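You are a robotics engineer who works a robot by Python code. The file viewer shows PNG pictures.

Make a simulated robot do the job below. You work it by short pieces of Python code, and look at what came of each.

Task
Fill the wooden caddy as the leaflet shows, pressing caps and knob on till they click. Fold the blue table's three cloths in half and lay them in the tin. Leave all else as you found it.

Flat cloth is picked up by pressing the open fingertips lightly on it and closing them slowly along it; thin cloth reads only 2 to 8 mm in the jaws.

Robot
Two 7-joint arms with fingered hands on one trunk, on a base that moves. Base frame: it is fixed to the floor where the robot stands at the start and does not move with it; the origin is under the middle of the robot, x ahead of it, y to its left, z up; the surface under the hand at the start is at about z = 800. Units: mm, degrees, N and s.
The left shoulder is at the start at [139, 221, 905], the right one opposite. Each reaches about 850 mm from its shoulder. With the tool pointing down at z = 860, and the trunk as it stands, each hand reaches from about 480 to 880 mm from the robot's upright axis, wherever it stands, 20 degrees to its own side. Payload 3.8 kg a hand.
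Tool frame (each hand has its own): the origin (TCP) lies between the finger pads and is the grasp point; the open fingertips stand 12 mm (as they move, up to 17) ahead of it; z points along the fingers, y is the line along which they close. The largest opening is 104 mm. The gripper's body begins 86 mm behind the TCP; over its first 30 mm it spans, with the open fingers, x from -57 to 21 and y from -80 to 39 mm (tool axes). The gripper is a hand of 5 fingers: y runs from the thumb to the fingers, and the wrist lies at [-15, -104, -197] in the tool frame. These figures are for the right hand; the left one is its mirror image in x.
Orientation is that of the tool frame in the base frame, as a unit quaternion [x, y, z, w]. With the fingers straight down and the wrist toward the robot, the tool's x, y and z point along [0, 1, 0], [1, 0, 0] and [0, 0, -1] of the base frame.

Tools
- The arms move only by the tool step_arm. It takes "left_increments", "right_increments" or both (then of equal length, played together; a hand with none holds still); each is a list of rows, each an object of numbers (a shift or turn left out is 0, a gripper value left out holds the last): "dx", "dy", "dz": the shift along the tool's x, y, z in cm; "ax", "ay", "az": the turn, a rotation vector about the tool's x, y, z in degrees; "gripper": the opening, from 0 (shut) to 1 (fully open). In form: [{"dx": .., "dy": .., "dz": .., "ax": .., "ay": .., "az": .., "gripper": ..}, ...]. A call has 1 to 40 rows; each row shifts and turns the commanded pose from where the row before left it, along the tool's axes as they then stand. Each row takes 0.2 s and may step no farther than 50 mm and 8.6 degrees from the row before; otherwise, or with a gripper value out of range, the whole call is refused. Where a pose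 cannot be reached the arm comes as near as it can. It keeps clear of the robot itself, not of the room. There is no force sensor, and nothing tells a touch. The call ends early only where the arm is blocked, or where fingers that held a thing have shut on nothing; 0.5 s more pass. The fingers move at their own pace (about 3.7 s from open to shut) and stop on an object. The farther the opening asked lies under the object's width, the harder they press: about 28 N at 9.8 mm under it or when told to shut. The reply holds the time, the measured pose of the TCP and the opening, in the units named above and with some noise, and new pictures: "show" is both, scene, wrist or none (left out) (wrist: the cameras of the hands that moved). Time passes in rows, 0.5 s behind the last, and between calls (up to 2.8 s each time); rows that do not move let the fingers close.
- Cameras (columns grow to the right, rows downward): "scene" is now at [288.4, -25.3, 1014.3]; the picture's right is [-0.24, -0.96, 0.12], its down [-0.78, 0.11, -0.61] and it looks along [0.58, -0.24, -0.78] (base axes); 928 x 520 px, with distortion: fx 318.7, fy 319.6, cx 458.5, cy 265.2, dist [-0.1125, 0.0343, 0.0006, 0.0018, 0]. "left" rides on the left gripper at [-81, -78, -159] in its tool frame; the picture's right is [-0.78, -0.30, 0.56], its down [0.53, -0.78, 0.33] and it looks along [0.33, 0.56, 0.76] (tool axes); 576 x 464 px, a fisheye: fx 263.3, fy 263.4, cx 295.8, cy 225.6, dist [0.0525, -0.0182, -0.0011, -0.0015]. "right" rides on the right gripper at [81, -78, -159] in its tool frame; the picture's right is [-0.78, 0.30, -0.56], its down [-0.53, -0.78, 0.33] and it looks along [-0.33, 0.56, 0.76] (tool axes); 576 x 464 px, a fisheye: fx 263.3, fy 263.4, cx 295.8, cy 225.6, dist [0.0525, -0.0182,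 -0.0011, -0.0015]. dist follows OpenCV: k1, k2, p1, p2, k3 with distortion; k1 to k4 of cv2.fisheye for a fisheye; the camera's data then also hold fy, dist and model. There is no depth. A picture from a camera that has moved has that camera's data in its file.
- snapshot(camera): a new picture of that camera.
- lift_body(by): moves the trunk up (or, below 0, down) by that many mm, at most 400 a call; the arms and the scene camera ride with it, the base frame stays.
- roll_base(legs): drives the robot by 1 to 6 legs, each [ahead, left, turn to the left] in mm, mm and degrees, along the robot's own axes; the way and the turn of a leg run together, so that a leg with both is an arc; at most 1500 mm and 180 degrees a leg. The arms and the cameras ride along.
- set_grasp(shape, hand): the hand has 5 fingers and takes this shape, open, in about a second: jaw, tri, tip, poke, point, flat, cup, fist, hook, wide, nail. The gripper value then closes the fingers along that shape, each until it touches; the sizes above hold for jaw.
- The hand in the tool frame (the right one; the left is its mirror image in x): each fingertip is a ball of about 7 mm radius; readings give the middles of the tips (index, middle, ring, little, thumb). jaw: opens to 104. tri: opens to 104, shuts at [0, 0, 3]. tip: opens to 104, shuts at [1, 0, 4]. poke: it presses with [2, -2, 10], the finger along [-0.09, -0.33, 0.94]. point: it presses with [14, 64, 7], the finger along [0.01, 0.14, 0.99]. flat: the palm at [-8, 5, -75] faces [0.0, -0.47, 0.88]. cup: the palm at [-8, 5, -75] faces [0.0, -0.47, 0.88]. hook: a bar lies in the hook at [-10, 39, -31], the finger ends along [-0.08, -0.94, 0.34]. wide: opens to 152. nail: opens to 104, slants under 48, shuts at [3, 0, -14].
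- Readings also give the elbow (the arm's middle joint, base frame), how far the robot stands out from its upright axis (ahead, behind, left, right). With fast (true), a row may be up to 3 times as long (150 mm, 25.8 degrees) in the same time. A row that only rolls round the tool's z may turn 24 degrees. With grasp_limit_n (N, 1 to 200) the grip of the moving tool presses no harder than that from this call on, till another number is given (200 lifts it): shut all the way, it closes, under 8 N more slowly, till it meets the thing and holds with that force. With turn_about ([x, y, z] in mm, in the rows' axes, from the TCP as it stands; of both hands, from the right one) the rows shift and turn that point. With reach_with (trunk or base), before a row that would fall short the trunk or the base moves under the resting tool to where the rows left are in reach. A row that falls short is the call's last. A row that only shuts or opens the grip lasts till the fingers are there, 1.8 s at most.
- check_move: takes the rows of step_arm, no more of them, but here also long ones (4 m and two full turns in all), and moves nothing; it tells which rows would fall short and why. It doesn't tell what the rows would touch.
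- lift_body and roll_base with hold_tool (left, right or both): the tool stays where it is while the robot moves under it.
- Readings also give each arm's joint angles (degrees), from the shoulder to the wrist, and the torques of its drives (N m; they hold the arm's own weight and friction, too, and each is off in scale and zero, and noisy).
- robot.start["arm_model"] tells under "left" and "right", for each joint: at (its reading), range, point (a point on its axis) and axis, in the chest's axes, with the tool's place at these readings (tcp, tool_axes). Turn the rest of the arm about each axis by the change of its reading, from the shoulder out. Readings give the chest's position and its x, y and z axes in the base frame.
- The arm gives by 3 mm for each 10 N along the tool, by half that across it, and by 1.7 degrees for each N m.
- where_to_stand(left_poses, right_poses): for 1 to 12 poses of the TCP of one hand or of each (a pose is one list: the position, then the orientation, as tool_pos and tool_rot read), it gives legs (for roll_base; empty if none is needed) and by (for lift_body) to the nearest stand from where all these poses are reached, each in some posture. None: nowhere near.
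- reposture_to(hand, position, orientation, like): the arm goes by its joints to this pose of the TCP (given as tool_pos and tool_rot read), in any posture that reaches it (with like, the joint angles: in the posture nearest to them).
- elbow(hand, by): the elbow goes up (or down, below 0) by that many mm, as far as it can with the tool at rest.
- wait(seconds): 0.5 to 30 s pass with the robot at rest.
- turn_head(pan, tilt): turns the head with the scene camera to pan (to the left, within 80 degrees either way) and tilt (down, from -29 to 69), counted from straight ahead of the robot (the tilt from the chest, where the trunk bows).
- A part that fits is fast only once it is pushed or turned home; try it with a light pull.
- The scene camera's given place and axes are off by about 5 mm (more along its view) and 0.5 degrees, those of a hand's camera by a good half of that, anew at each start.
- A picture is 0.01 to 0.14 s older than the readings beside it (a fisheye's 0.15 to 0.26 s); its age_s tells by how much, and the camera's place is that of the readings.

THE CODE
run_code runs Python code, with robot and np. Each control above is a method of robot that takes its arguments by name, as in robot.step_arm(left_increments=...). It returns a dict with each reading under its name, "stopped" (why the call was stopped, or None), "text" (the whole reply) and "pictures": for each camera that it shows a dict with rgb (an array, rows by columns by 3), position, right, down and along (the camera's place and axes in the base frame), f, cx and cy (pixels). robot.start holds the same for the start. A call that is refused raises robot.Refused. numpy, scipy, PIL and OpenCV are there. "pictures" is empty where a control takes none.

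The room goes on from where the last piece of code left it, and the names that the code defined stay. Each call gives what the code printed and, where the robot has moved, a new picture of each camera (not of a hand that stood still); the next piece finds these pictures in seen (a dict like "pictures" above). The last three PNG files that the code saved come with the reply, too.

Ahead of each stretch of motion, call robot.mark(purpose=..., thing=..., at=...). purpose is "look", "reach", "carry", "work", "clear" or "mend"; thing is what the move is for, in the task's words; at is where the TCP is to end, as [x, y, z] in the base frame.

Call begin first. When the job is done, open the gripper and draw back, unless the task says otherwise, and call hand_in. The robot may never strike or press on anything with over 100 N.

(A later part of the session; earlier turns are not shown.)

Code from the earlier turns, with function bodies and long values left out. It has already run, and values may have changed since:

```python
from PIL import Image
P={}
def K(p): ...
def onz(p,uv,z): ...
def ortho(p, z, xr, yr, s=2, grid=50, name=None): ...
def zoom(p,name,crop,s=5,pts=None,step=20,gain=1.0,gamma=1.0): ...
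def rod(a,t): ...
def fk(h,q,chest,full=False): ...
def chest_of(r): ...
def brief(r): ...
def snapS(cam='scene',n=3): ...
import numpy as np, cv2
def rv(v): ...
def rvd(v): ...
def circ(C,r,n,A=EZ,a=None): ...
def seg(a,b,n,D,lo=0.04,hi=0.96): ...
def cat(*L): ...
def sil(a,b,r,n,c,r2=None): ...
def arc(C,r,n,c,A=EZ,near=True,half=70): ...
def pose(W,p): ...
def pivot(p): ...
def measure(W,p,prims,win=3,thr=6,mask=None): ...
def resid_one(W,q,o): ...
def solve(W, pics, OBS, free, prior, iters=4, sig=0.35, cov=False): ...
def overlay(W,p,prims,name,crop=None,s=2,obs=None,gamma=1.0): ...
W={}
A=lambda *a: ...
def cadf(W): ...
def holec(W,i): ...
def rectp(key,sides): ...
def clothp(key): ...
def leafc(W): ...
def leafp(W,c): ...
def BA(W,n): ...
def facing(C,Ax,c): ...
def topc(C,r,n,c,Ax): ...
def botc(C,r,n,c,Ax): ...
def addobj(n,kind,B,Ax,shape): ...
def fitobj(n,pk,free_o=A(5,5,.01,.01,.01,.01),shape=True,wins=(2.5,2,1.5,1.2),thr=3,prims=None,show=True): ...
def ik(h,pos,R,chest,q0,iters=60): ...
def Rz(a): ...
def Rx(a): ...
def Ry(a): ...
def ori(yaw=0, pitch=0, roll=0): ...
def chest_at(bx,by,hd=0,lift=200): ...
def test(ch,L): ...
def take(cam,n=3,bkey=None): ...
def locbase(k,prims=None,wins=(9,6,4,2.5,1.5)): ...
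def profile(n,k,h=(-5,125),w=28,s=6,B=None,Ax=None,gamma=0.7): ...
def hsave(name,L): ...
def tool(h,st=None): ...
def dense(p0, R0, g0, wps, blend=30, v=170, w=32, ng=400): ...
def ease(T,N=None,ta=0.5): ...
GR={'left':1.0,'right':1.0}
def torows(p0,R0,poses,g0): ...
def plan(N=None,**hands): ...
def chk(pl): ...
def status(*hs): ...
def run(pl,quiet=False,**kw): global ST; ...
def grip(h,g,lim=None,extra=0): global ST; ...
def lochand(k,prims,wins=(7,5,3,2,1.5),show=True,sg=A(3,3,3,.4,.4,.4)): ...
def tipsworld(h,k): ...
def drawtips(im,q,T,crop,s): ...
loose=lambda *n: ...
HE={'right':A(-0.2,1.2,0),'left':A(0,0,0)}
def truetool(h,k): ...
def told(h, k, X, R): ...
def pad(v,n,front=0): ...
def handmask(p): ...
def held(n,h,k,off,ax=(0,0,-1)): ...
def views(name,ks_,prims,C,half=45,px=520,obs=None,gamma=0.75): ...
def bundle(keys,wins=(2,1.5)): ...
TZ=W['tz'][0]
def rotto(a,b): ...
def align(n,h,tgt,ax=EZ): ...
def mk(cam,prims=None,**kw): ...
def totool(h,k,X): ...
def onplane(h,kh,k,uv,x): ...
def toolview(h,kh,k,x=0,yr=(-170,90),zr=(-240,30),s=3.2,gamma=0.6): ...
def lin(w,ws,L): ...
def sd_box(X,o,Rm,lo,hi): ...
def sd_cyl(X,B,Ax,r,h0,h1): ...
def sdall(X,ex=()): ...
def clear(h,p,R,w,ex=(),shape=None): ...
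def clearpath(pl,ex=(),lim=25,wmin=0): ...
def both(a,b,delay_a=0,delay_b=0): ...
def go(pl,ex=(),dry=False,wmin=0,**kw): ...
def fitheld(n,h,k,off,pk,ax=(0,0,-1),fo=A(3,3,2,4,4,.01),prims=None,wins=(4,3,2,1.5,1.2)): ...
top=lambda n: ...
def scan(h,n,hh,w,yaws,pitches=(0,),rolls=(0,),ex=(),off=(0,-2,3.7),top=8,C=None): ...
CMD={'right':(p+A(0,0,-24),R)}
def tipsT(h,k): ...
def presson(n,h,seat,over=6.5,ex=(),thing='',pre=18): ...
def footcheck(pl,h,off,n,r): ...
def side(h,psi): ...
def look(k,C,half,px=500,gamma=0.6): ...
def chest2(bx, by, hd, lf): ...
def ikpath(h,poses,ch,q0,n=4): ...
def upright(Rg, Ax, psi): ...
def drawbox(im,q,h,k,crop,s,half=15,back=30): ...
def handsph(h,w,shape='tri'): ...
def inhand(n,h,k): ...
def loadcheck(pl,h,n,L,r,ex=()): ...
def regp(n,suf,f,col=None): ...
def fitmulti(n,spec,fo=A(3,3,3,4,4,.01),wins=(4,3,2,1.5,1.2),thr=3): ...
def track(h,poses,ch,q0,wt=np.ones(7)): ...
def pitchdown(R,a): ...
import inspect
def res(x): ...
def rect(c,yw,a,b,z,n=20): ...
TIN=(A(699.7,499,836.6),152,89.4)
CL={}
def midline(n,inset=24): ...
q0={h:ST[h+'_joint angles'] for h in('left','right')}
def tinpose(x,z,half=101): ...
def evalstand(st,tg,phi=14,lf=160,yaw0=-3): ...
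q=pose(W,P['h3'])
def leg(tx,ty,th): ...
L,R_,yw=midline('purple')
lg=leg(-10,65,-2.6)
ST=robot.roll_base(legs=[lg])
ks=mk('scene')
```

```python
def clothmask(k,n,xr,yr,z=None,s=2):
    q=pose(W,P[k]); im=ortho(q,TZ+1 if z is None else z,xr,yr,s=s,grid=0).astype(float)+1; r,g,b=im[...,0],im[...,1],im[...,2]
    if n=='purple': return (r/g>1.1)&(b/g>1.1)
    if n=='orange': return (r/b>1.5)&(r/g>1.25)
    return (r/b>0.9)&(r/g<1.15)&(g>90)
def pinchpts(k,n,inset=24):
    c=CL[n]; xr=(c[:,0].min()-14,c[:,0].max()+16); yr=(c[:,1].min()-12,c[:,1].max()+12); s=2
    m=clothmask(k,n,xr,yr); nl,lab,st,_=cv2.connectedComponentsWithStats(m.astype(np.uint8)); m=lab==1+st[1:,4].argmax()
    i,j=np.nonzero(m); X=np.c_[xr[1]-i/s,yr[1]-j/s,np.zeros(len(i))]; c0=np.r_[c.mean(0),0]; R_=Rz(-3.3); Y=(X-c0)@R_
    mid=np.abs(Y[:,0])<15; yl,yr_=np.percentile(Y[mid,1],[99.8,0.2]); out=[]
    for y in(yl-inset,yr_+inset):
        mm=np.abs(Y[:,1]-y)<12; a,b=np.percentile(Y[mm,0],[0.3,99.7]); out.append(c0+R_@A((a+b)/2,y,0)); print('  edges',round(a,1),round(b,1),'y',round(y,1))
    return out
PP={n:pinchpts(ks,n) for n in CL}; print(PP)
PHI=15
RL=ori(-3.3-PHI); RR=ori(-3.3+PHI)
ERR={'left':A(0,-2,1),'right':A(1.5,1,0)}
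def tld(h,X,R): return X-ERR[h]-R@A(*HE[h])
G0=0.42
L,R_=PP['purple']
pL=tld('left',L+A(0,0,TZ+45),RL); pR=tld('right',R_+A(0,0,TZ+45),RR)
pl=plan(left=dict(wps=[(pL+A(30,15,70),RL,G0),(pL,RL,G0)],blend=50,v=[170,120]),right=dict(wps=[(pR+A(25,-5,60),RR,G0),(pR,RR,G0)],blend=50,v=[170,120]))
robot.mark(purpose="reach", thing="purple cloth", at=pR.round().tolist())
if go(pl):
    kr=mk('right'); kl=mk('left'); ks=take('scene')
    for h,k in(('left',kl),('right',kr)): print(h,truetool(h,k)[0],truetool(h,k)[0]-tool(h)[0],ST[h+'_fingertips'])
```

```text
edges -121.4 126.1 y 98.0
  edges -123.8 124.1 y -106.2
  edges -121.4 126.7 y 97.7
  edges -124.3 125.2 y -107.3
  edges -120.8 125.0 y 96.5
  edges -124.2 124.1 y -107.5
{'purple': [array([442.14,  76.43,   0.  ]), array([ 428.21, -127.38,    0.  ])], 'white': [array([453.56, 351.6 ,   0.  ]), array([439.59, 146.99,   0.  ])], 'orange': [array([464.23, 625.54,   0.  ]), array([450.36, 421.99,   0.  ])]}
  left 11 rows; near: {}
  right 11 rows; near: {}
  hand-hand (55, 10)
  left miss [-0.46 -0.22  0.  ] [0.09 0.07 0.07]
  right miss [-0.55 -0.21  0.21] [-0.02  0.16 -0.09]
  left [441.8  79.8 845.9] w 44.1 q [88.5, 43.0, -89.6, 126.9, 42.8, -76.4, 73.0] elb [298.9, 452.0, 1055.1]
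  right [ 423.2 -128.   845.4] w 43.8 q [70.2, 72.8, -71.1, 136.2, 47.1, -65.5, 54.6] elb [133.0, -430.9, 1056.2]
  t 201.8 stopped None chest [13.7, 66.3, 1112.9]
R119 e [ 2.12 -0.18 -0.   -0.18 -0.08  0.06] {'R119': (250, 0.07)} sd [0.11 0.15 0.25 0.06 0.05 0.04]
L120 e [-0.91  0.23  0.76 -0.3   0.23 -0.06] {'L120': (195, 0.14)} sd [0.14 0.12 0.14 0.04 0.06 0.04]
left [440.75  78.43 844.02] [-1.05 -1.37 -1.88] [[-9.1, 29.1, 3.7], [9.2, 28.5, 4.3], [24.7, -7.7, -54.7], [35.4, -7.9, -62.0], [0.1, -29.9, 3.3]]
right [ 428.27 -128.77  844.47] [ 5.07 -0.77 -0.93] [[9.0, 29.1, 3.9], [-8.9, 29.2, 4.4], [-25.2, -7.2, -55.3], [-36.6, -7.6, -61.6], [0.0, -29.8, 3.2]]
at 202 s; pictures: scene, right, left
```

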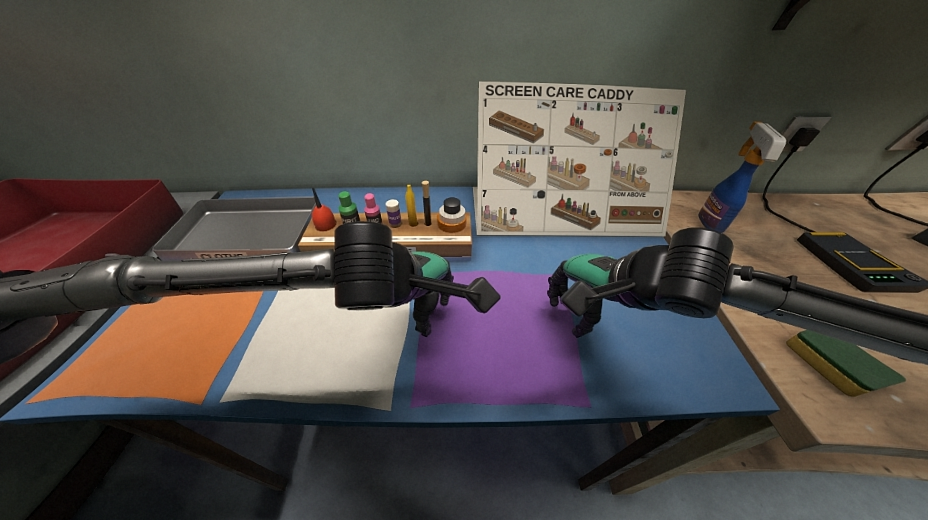

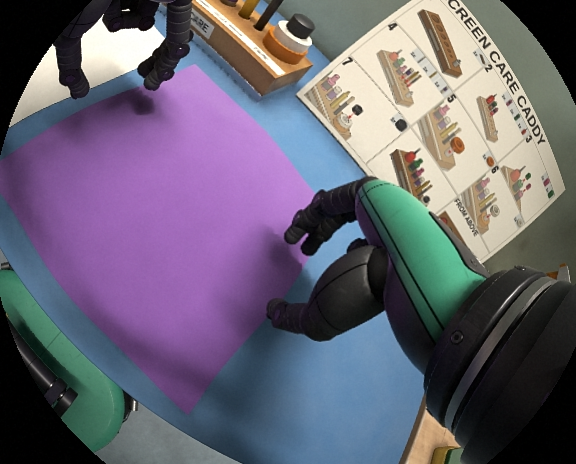

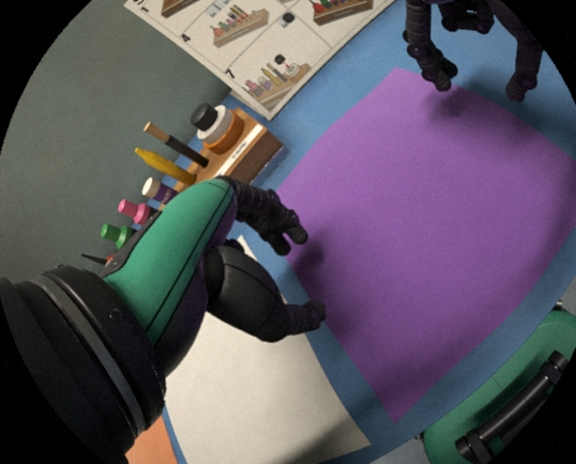

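```python
tq={h:np.array(ST[h+'_joint torques']) for h in('left','right')}
pL,RLt=told('left',kl,L+A(0,0,TZ+9.8),RL); pR,RRt=told('right',kr,R_+A(0,0,TZ+9.8),RR)
print(pL,pR)
pl=plan(left=dict(wps=[(pL+A(0,0,8),RLt),(pL,RLt)],blend=2,v=[70,20]),right=dict(wps=[(pR+A(0,0,8),RRt),(pR,RRt)],blend=2,v=[70,20]))
robot.mark(purpose="reach", thing="purple cloth", at=pR.round().tolist())
go(pl,ex=('table',)); CMD['left']=(pL,RLt); CMD['right']=(pR,RRt)
for h in tq: print(h,np.array(ST[h+'_joint torques'])-tq[h],ST[h+'_fingertips'])
kr=mk('right'); kl=mk('left')
for h,k in(('left',kl),('right',kr)): print(h,truetool(h,k)[0])
views('v1',[kr,kl],[],R_+A(0,0,TZ+5),half=50); views('v2',[kr,kl],[],L+A(0,0,TZ+5),half=50)
```

```text
[443.17  77.79 810.94] [ 423.13 -126.61  809.99]
  left 7 rows; near: {}
  right 7 rows; near: {}
  hand-hand (51, 6)
  left miss [0.33 0.01 0.46] [-0.19 -0.12  0.01]
  right miss [-0.13  0.01  0.91] [ 0.14 -0.05  0.13]
  left [443.5  77.8 811.4] w 44.1 q [85.5, 41.9, -93.2, 124.7, 37.0, -73.4, 74.8] elb [298.0, 448.1, 1042.1]
  right [ 423.  -126.6  810.9] w 43.8 q [65.8, 71.7, -73.6, 134.2, 40.5, -61.7, 56.5] elb [131.8, -429.1, 1045.3]
  t 203.4 stopped None chest [13.6, 66.4, 1113.6]
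left [-0.28 -0.48 -0.24  0.08  0.06  0.12 -0.06] [[-9.1, 29.1, 3.7], [9.2, 28.5, 4.3], [24.7, -7.7, -54.7], [35.4, -7.9, -62.0], [0.1, -29.9, 3.3]]
right [-0.1   0.36 -0.37  0.26  0.09 -0.14 -0.03] [[9.0, 29.1, 3.9], [-8.9, 29.2, 4.4], [-25.2, -7.2, -55.3], [-36.6, -7.6, -61.6], [0.0, -29.8, 3.2]]
R122 e [ 1.93  0.36 -0.5  -0.18 -0.11  0.07] {'R122': (196, 0.1)} sd [0.1  0.17 0.3  0.07 0.07 0.04]
L123 e [-1.49 -0.01  0.33 -0.4   0.25 -0.06] {'L123': (195, 0.18)} sd [0.11 0.14 0.18 0.05 0.06 0.04]
left [441.89  76.18 809.1 ]
right [ 427.89 -126.82  809.48]
at 203 s; pictures: scene, right, left, v1.png, v2.png
```

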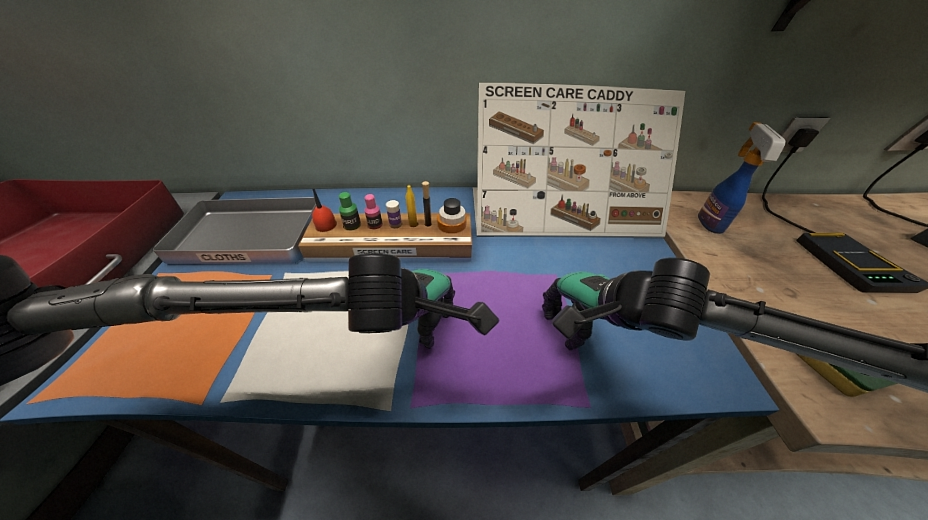

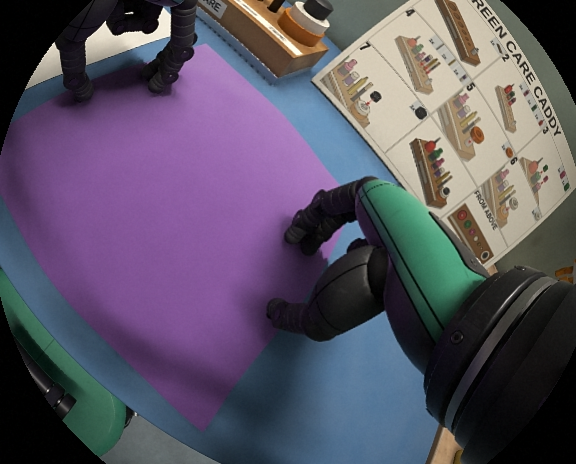

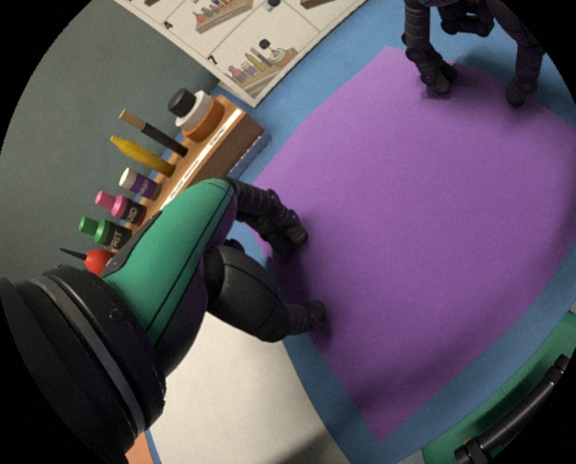

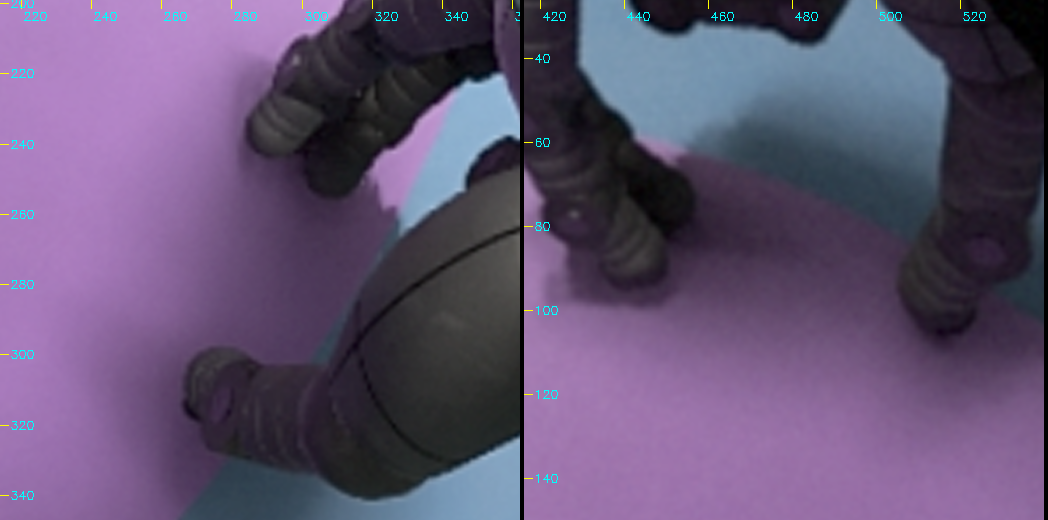

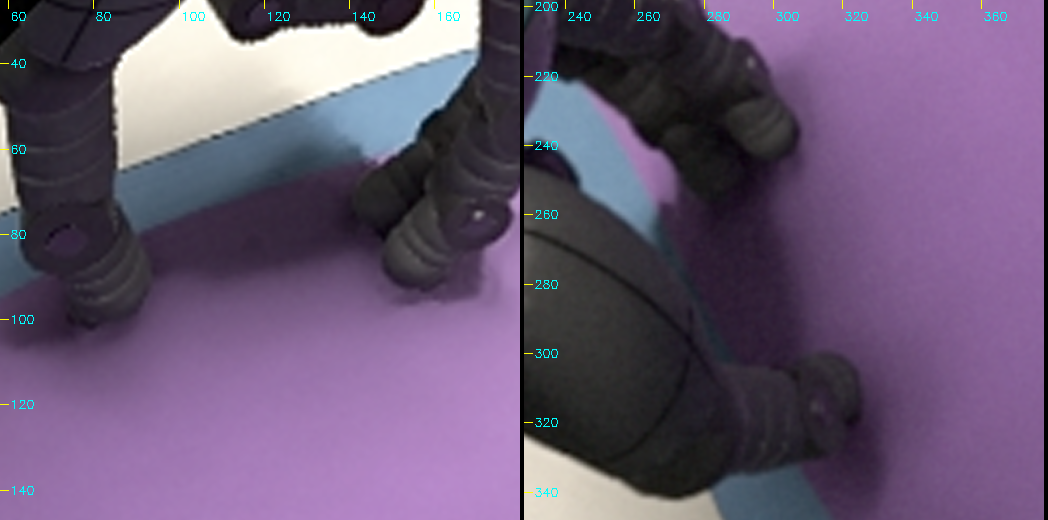

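```python
def pinch(dzl,dzr,lim=15):
    global ST
    gs=list(np.arange(G0-0.04,0.12,-0.04).round(2))+[0.0]
    rl=[{'dz':dzl/10}]+[{'gripper':float(g)} for g in gs]+[{'dz':0}]
    rr=[{'dz':dzr/10}]+[{'gripper':float(g)} for g in gs]+[{'dz':0}]
    ST=robot.step_arm(left_increments=rl,right_increments=rr,grasp_limit_n=lim)
    for h,d in(('left',dzl),('right',dzr)):
        GR[h]=0.0; CMD[h]=(CMD[h][0]+CMD[h][1][:,2]*d,CMD[h][1]); print(h,ST[h+'_width'],'miss',tool(h)[0]-CMD[h][0],ST[h+'_fingertips'],ST[h+'_joint torques'])
    print(ST['stopped'],ST['clock'])
robot.mark(purpose="work", thing="purple cloth", at=pR.round().tolist())
pinch(1.4,1.1)
kr=take('right'); kl=take('left')
views('v1',[kr,kl],[],R_+A(0,0,TZ+10),half=55); views('v2',[kr,kl],[],L+A(0,0,TZ+10),half=55)
```

```text
left 0.0 miss [-0.88 -0.29  1.46] [[-9.7, 1.1, 4.6], [11.6, 1.5, 3.5], [23.7, -7.0, -63.0], [36.1, -6.2, -67.8], [0.6, -1.4, 3.4]] [9.38, 1.07, 5.41, 0.88, -0.76, 0.13, -0.02]
right 8.4 miss [-0.43  0.61  1.31] [[7.8, 8.7, 3.9], [-8.6, 7.9, 2.2], [-24.6, -3.2, -65.9], [-37.5, -6.3, -70.1], [1.1, -2.6, -0.3]] [6.61, 3.66, 4.16, 0.78, -0.4, 0.07, 0.01]
None 208.0
at 208 s; pictures: scene, right, left, v1.png, v2.png
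```

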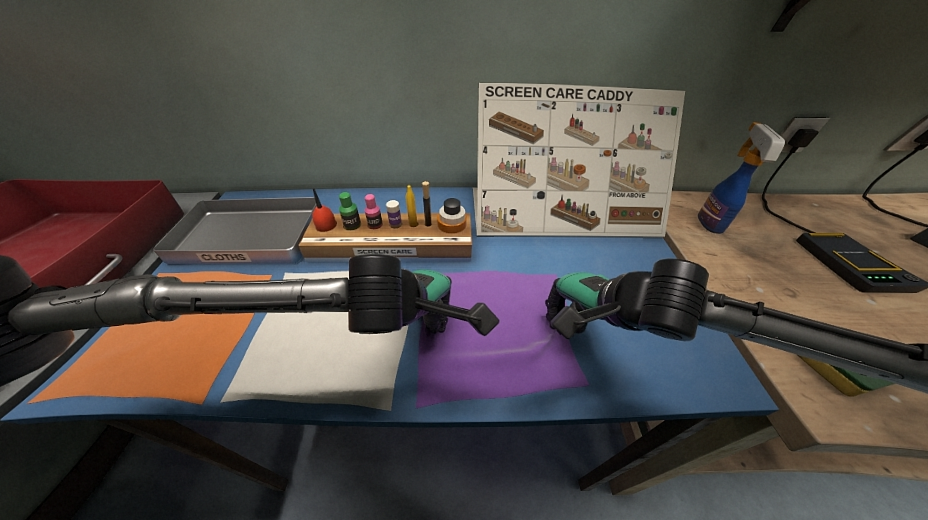

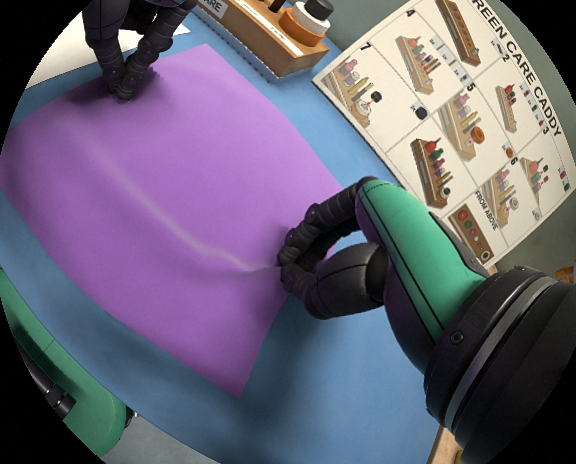

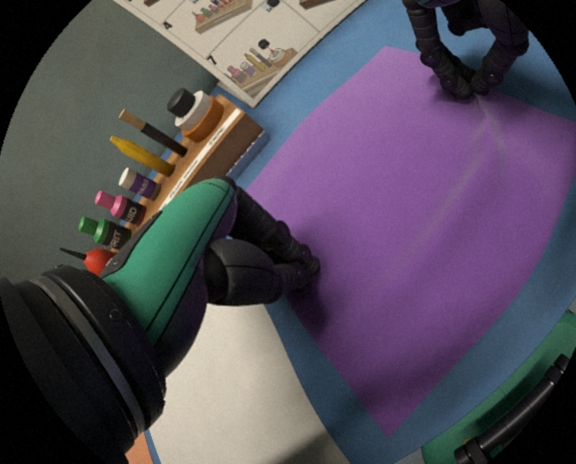

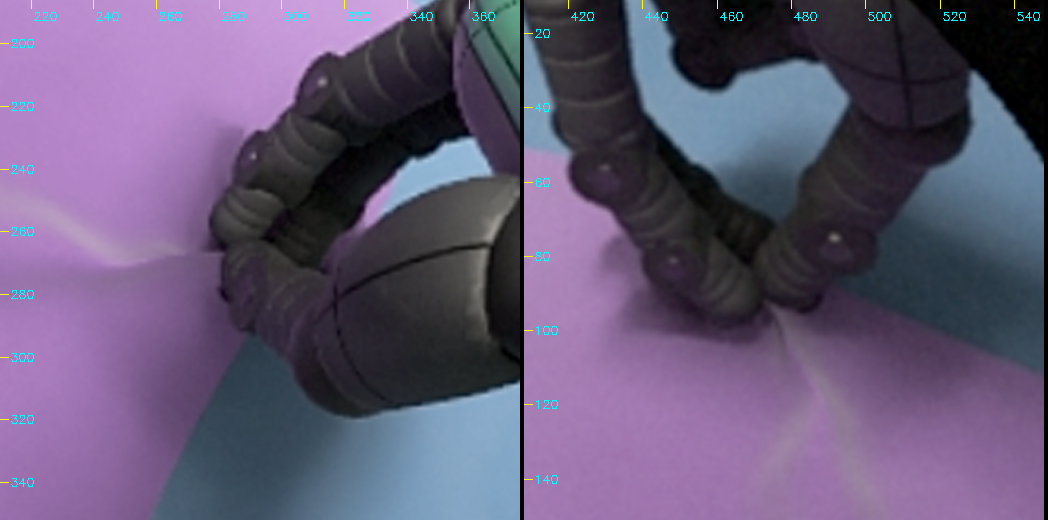

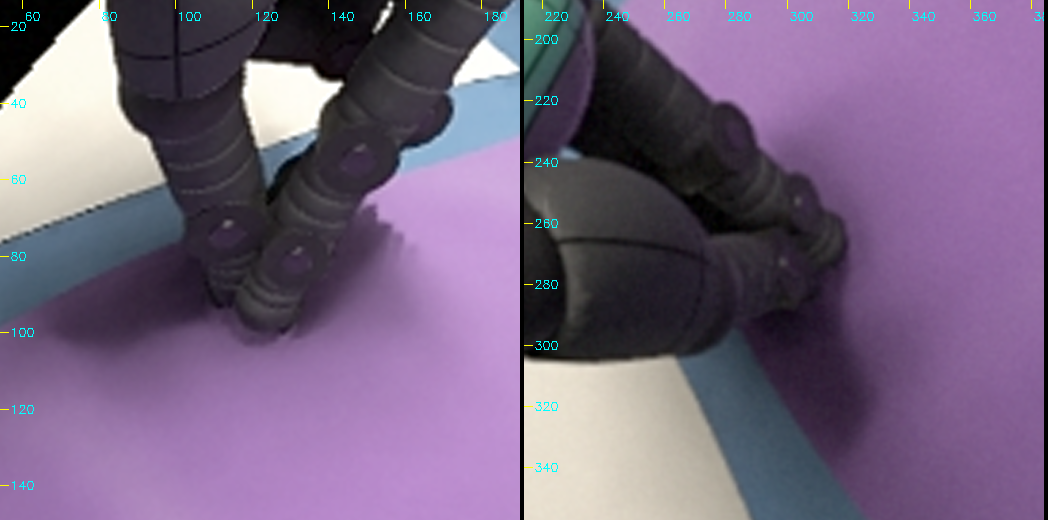

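```python
for k,k0 in((kr,'R122'),(kl,'L123')): W['e_'+k]=W['e_'+k0].copy()
ims=[]
for k in('R122',kr,kl):
    im=ortho(pose(W,P[k]),TZ+1,(280,590),(-180,140),s=2,grid=50); ims.append(im)
hsave('o1',ims)
g=ortho(pose(W,P[kr]),TZ+1,(280,590),(-180,140),s=3,grid=0).astype(float).mean(2)
g2=ortho(pose(W,P['R122']),TZ+1,(280,590),(-180,140),s=3,grid=0).astype(float).mean(2)
d=cv2.GaussianBlur(g,(0,0),2)-cv2.GaussianBlur(g,(0,0),25)
Image.fromarray(np.clip(128+d*12,0,255).astype(np.uint8)).save('o2.png')
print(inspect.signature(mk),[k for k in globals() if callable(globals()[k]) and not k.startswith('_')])
```

```text
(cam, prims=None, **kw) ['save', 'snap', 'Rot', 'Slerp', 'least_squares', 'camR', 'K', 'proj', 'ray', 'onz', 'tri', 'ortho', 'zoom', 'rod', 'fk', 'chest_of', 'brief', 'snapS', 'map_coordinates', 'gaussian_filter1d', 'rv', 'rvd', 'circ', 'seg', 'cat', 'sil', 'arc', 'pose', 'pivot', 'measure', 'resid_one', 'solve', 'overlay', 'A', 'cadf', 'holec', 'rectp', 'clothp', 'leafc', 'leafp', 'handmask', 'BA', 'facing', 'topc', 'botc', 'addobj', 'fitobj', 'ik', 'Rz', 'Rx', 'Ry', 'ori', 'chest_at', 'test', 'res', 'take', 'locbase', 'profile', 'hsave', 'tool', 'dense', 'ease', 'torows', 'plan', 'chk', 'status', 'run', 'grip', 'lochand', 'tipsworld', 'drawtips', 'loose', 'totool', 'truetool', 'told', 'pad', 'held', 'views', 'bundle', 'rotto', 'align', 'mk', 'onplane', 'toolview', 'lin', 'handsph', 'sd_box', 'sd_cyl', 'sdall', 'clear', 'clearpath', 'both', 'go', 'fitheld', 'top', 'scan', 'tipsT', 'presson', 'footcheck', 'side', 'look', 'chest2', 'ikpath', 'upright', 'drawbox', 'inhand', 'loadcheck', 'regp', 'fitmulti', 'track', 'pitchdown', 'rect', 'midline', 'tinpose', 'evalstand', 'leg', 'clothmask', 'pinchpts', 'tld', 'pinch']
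at 208 s; pictures: o1.png, o2.png
```

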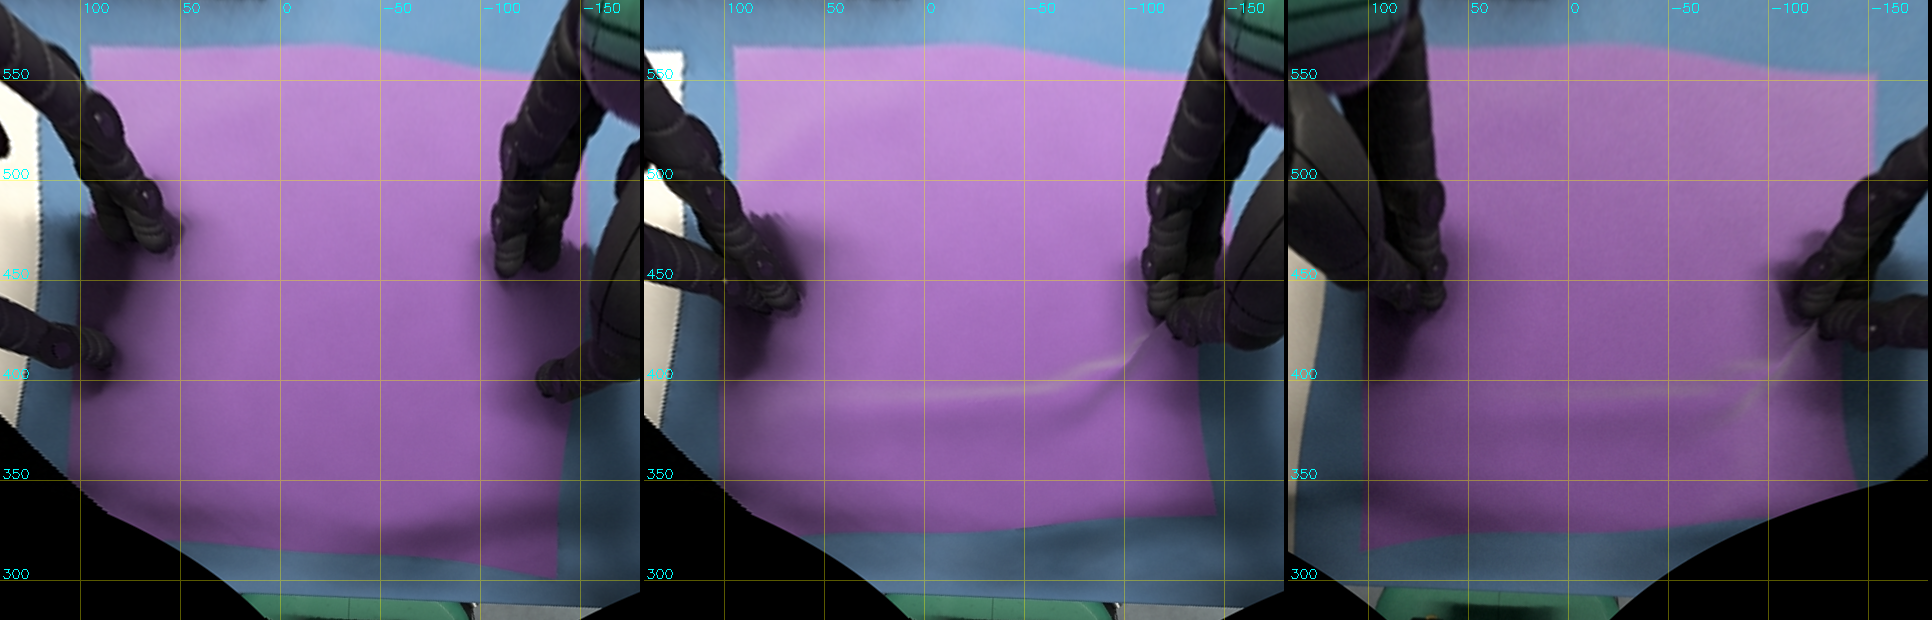

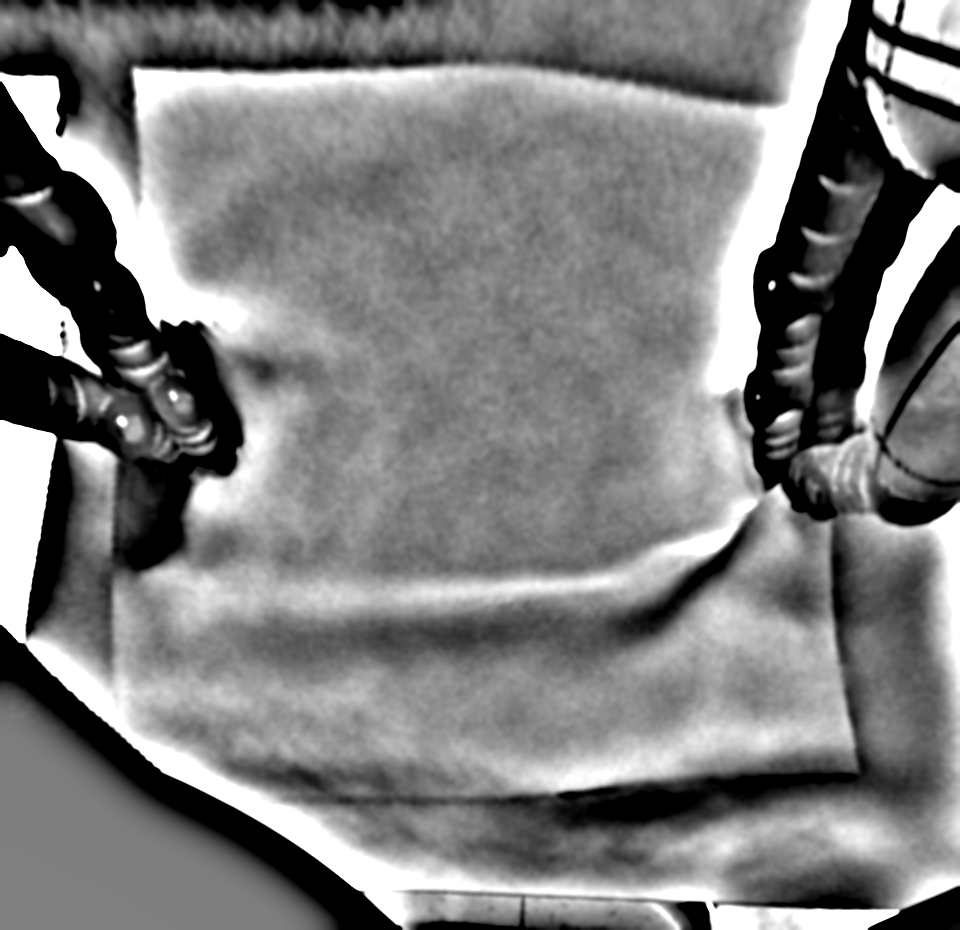

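```python
print(tq)
robot.mark(purpose="mend", thing="purple cloth", at=CMD['right'][0].round().tolist())
rows=[{'gripper':0.42}]
ST=robot.step_arm(left_increments=rows,right_increments=rows); GR['left']=GR['right']=0.42
for h in GR: print(h,ST[h+'_width'],'miss',tool(h)[0]-CMD[h][0],ST[h+'_fingertips'],ST[h+'_joint torques'])
kr=take('right'); kl=take('left')
for k,k0 in((kr,'R122'),(kl,'L123')): W['e_'+k]=W['e_'+k0].copy()
hsave('o1',[ortho(pose(W,P[k]),TZ+1,(280,590),(-180,140),s=2,grid=50) for k in(kr,kl)])
```

```text
{'left': array([ 9.83,  0.88,  6.07,  1.07, -0.84,  0.3 ,  0.06]), 'right': array([ 7.37,  2.66,  4.92,  1.03, -0.31,  0.33,  0.07])}
left 39.2 miss [0.52 0.01 1.56] [[-8.3, 27.9, 4.2], [8.9, 27.8, 3.0], [24.6, -6.7, -56.0], [35.5, -8.4, -61.5], [0.7, -25.2, 2.9]] [8.82, 0.45, 4.41, 1.39, -0.08, 0.09, -0.05]
right 38.5 miss [ 0.17 -0.09  1.31] [[7.2, 26.3, 4.5], [-8.8, 26.3, 3.7], [-24.7, -6.8, -56.5], [-36.0, -9.5, -62.4], [0.7, -23.0, 1.7]] [6.22, 3.2, 3.67, 1.26, -0.02, 0.05, 0.0]
at 210 s; pictures: scene, right, left, o1.png
```

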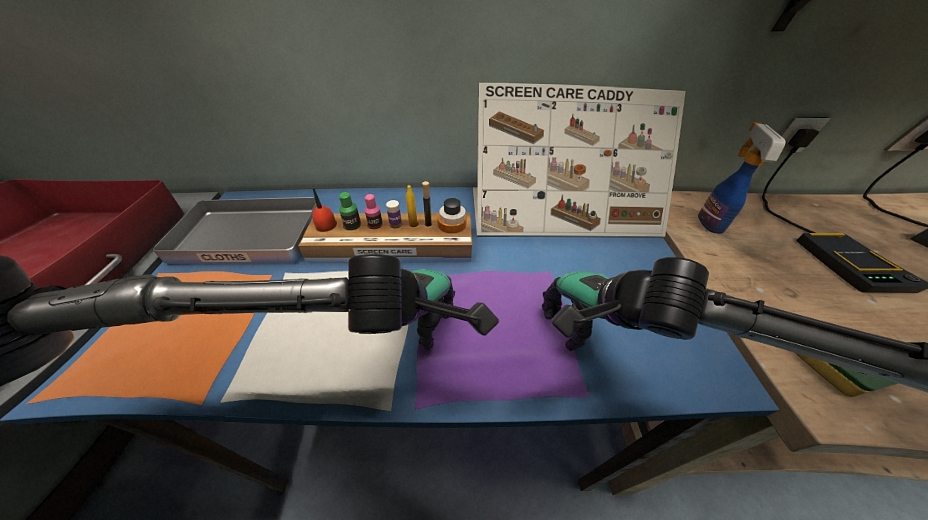

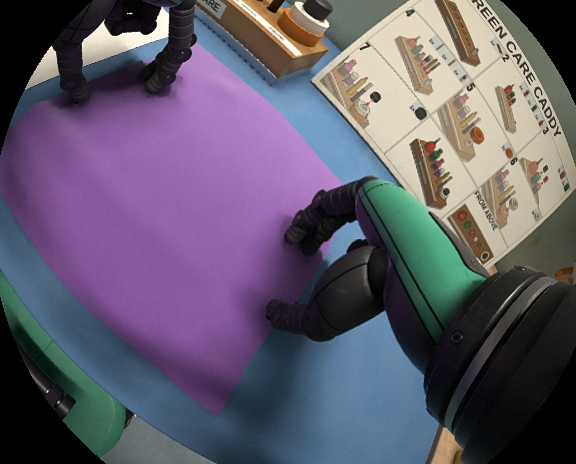

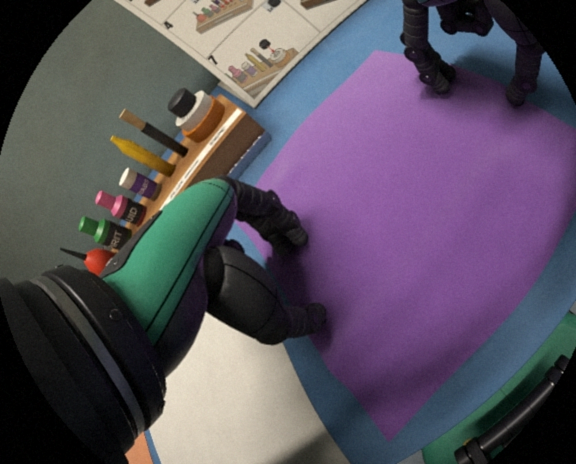

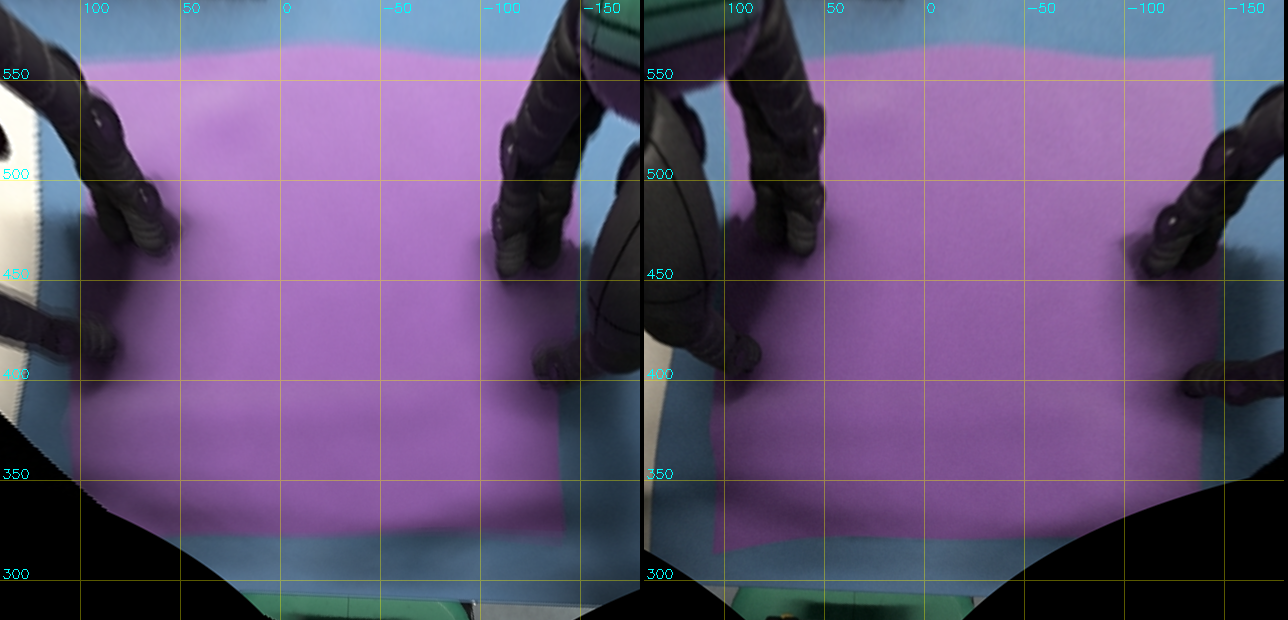

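```python
G0=0.68
RL=ori(-15.5); RR=ori(14.5)
pL,RLt=told('left','L123',A(438,72,0),RL); pR,RRt=told('right','R122',A(438,-113,0),RR)
pL[2]=807.4; pR[2]=806.8
def hop(h,p,R):
    p0=CMD[h][0]
    return dict(wps=[(A(p0[0],p0[1],p[2]+11),None,0.42),(p+A(0,0,13),R,G0-0.05),(p+A(0,0,8),R,G0),(p,R,G0)],blend=3,v=[40,40,40,20],start=CMD[h])
pl=plan(left=hop('left',pL,RLt),right=hop('right',pR,RRt))
robot.mark(purpose="mend", thing="purple cloth", at=pR.round().tolist())
if go(pl,ex=('table',)):
    CMD['left']=(pL,RLt); CMD['right']=(pR,RRt)
    for h in tq: print(h,np.array(ST[h+'_joint torques'])-tq[h],ST[h+'_fingertips'])
    kr=take('right'); kl=take('left')
    for k,k0 in((kr,'R122'),(kl,'L123')): W['e_'+k]=W['e_'+k0].copy()
    hsave('o1',[ortho(pose(W,P[k]),TZ+1,(280,590),(-180,140),s=2,grid=50) for k in(kr,kl)])
    views('v1',[kl],[],A(438,-113,TZ+10),half=60,px=700); views('v2',[kr],[],A(438,72,TZ+10),half=60,px=700)
```

```text
left 10 rows; near: {}
  right 10 rows; near: {}
  hand-hand (32, 9)
  left miss [ 0.36 -0.11  3.5 ] [-0.07 -0.36 -0.09]
  right miss [0.81 0.22 3.2 ] [-0.03  0.07  0.11]
  left [439.9  73.5 810.9] w 70.7 q [84.7, 40.1, -92.8, 124.7, 35.7, -76.8, 77.9] elb [302.1, 440.0, 1037.8]
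  right [ 433.9 -112.7  810. ] w 69.6 q [68.6, 68.2, -75.6, 131.4, 42.0, -61.3, 53.9] elb [149.2, -422.1, 1040.2]
  t 213.0 stopped None chest [12.9, 66.4, 1113.3]
left [-1.38 -0.95 -2.37 -0.07  0.89 -0.18 -0.09] [[-9.3, 41.2, 4.3], [9.1, 42.3, 3.5], [24.6, -6.7, -56.0], [36.4, -8.1, -61.2], [-0.2, -42.8, 3.1]]
right [-1.1  -0.19 -1.65  0.    0.37 -0.18 -0.05] [[9.7, 41.3, 3.6], [-9.2, 41.8, 4.2], [-25.0, -7.3, -55.9], [-36.9, -9.6, -62.7], [-0.1, -44.1, 3.3]]
at 213 s; pictures: scene, right, left, o1.png, v1.png, v2.png
```

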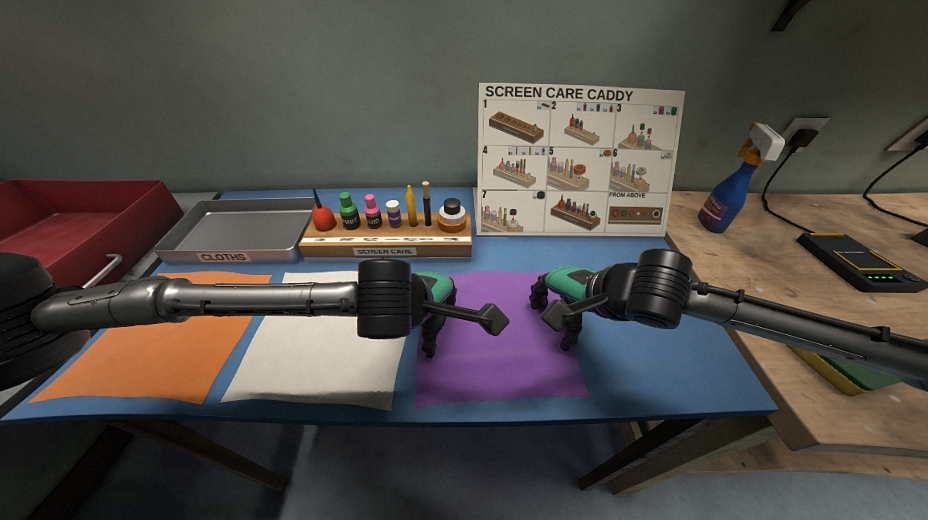

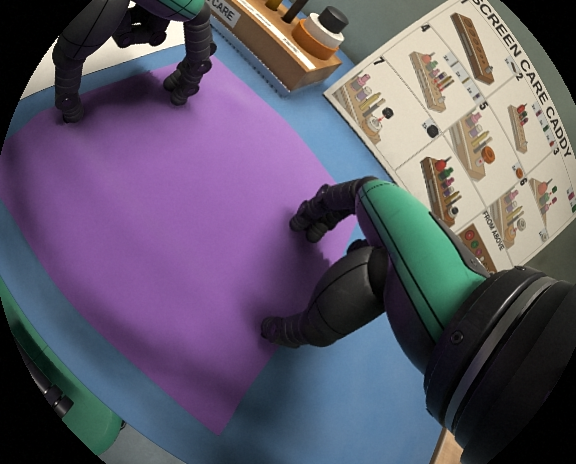

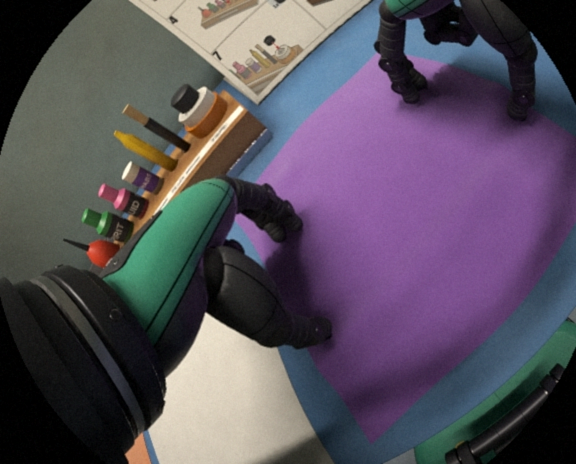

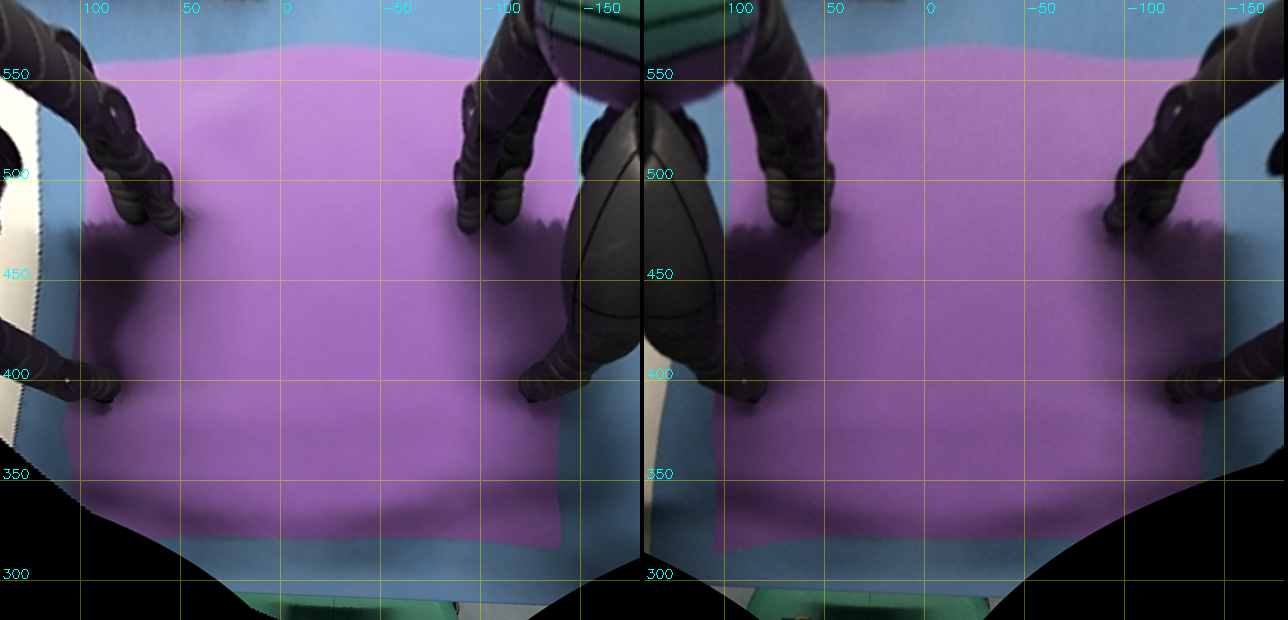

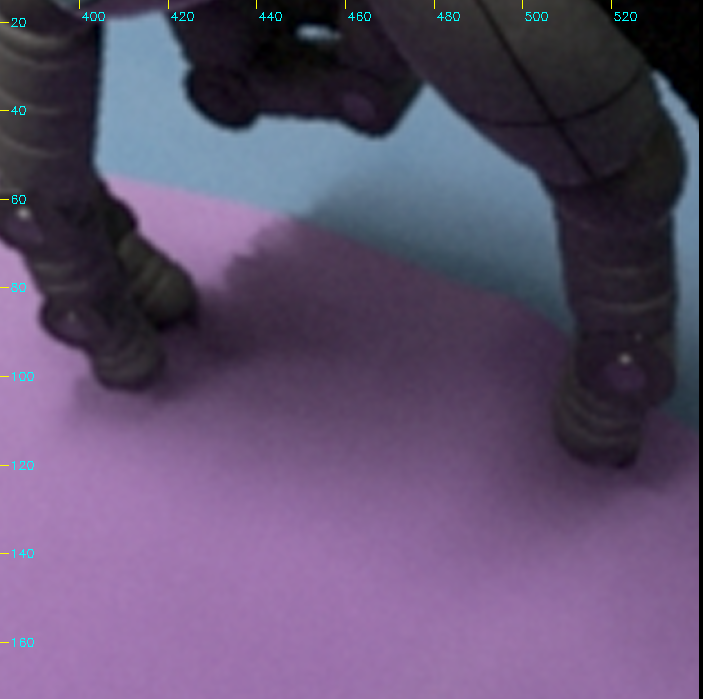

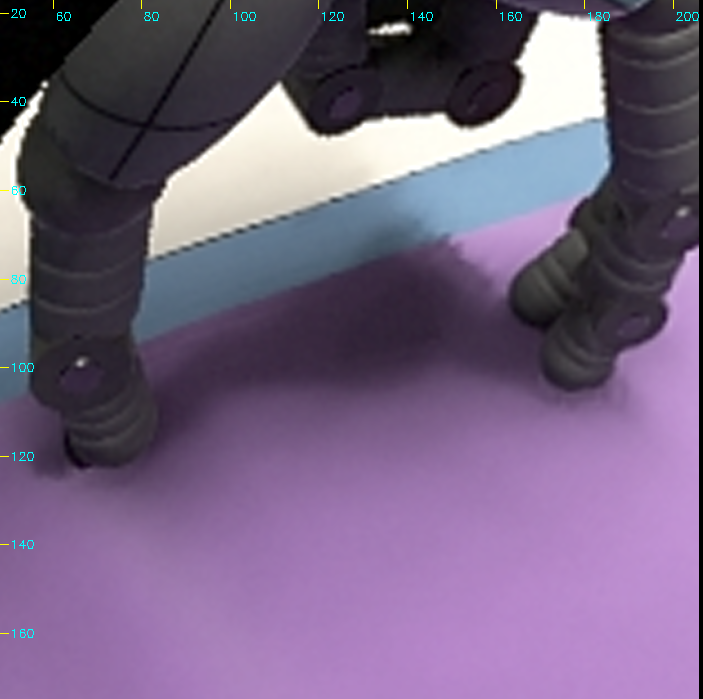

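```python
def closeto(g1,hands=('left','right'),step=0.04,lim=20,**kw):
    global ST
    g0=GR[hands[0]]; gs=[float(round(g,3)) for g in np.arange(g0-step,max(g1,0.12)-1e-6,-step)]
    if not gs or gs[-1]>g1+1e-6: gs.append(g1)
    rows=[{'gripper':g} for g in gs]
    ST=robot.step_arm(**{h+'_increments':rows for h in hands},grasp_limit_n=lim)
    for h in hands:
        GR[h]=g1; print(h,ST[h+'_width'],'miss',tool(h)[0]-CMD[h][0],[ST[h+'_fingertips'][i] for i in(0,1,4)])
    print(ST['stopped'],ST['clock'])
EK={'right':'R122','left':'L123'}
def two():
    global kr,kl
    kr=take('right'); kl=take('left')
    for k,h in((kr,'right'),(kl,'left')): W['e_'+k]=W['e_'+EK[h]].copy()
robot.mark(purpose="work", thing="purple cloth", at=pR.round().tolist())
closeto(0.36)
two()
hsave('o1',[ortho(pose(W,P[k]),TZ+1,(280,590),(-180,140),s=2,grid=50) for k in(kr,kl)])
views('v1',[kl],[],A(438,-113,TZ+10),half=60,px=700); views('v2',[kr],[],A(438,72,TZ+10),half=60,px=700)
```

```text
left 22.8 miss [ 1.66 -0.51  3.6 ] [[-7.7, 18.6, 4.1], [9.0, 18.4, 3.3], [0.1, -16.1, 1.8]]
right 45.1 miss [1.91 0.72 4.3 ] [[9.0, 28.6, 3.7], [-8.6, 29.0, 3.5], [0.5, -32.8, 2.6]]
stopped in row 7 (right hand): the held thing left the tool; the commanded pose is now the measured one 218.0
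at 218 s; pictures: scene, right, left, o1.png, v1.png, v2.png
```

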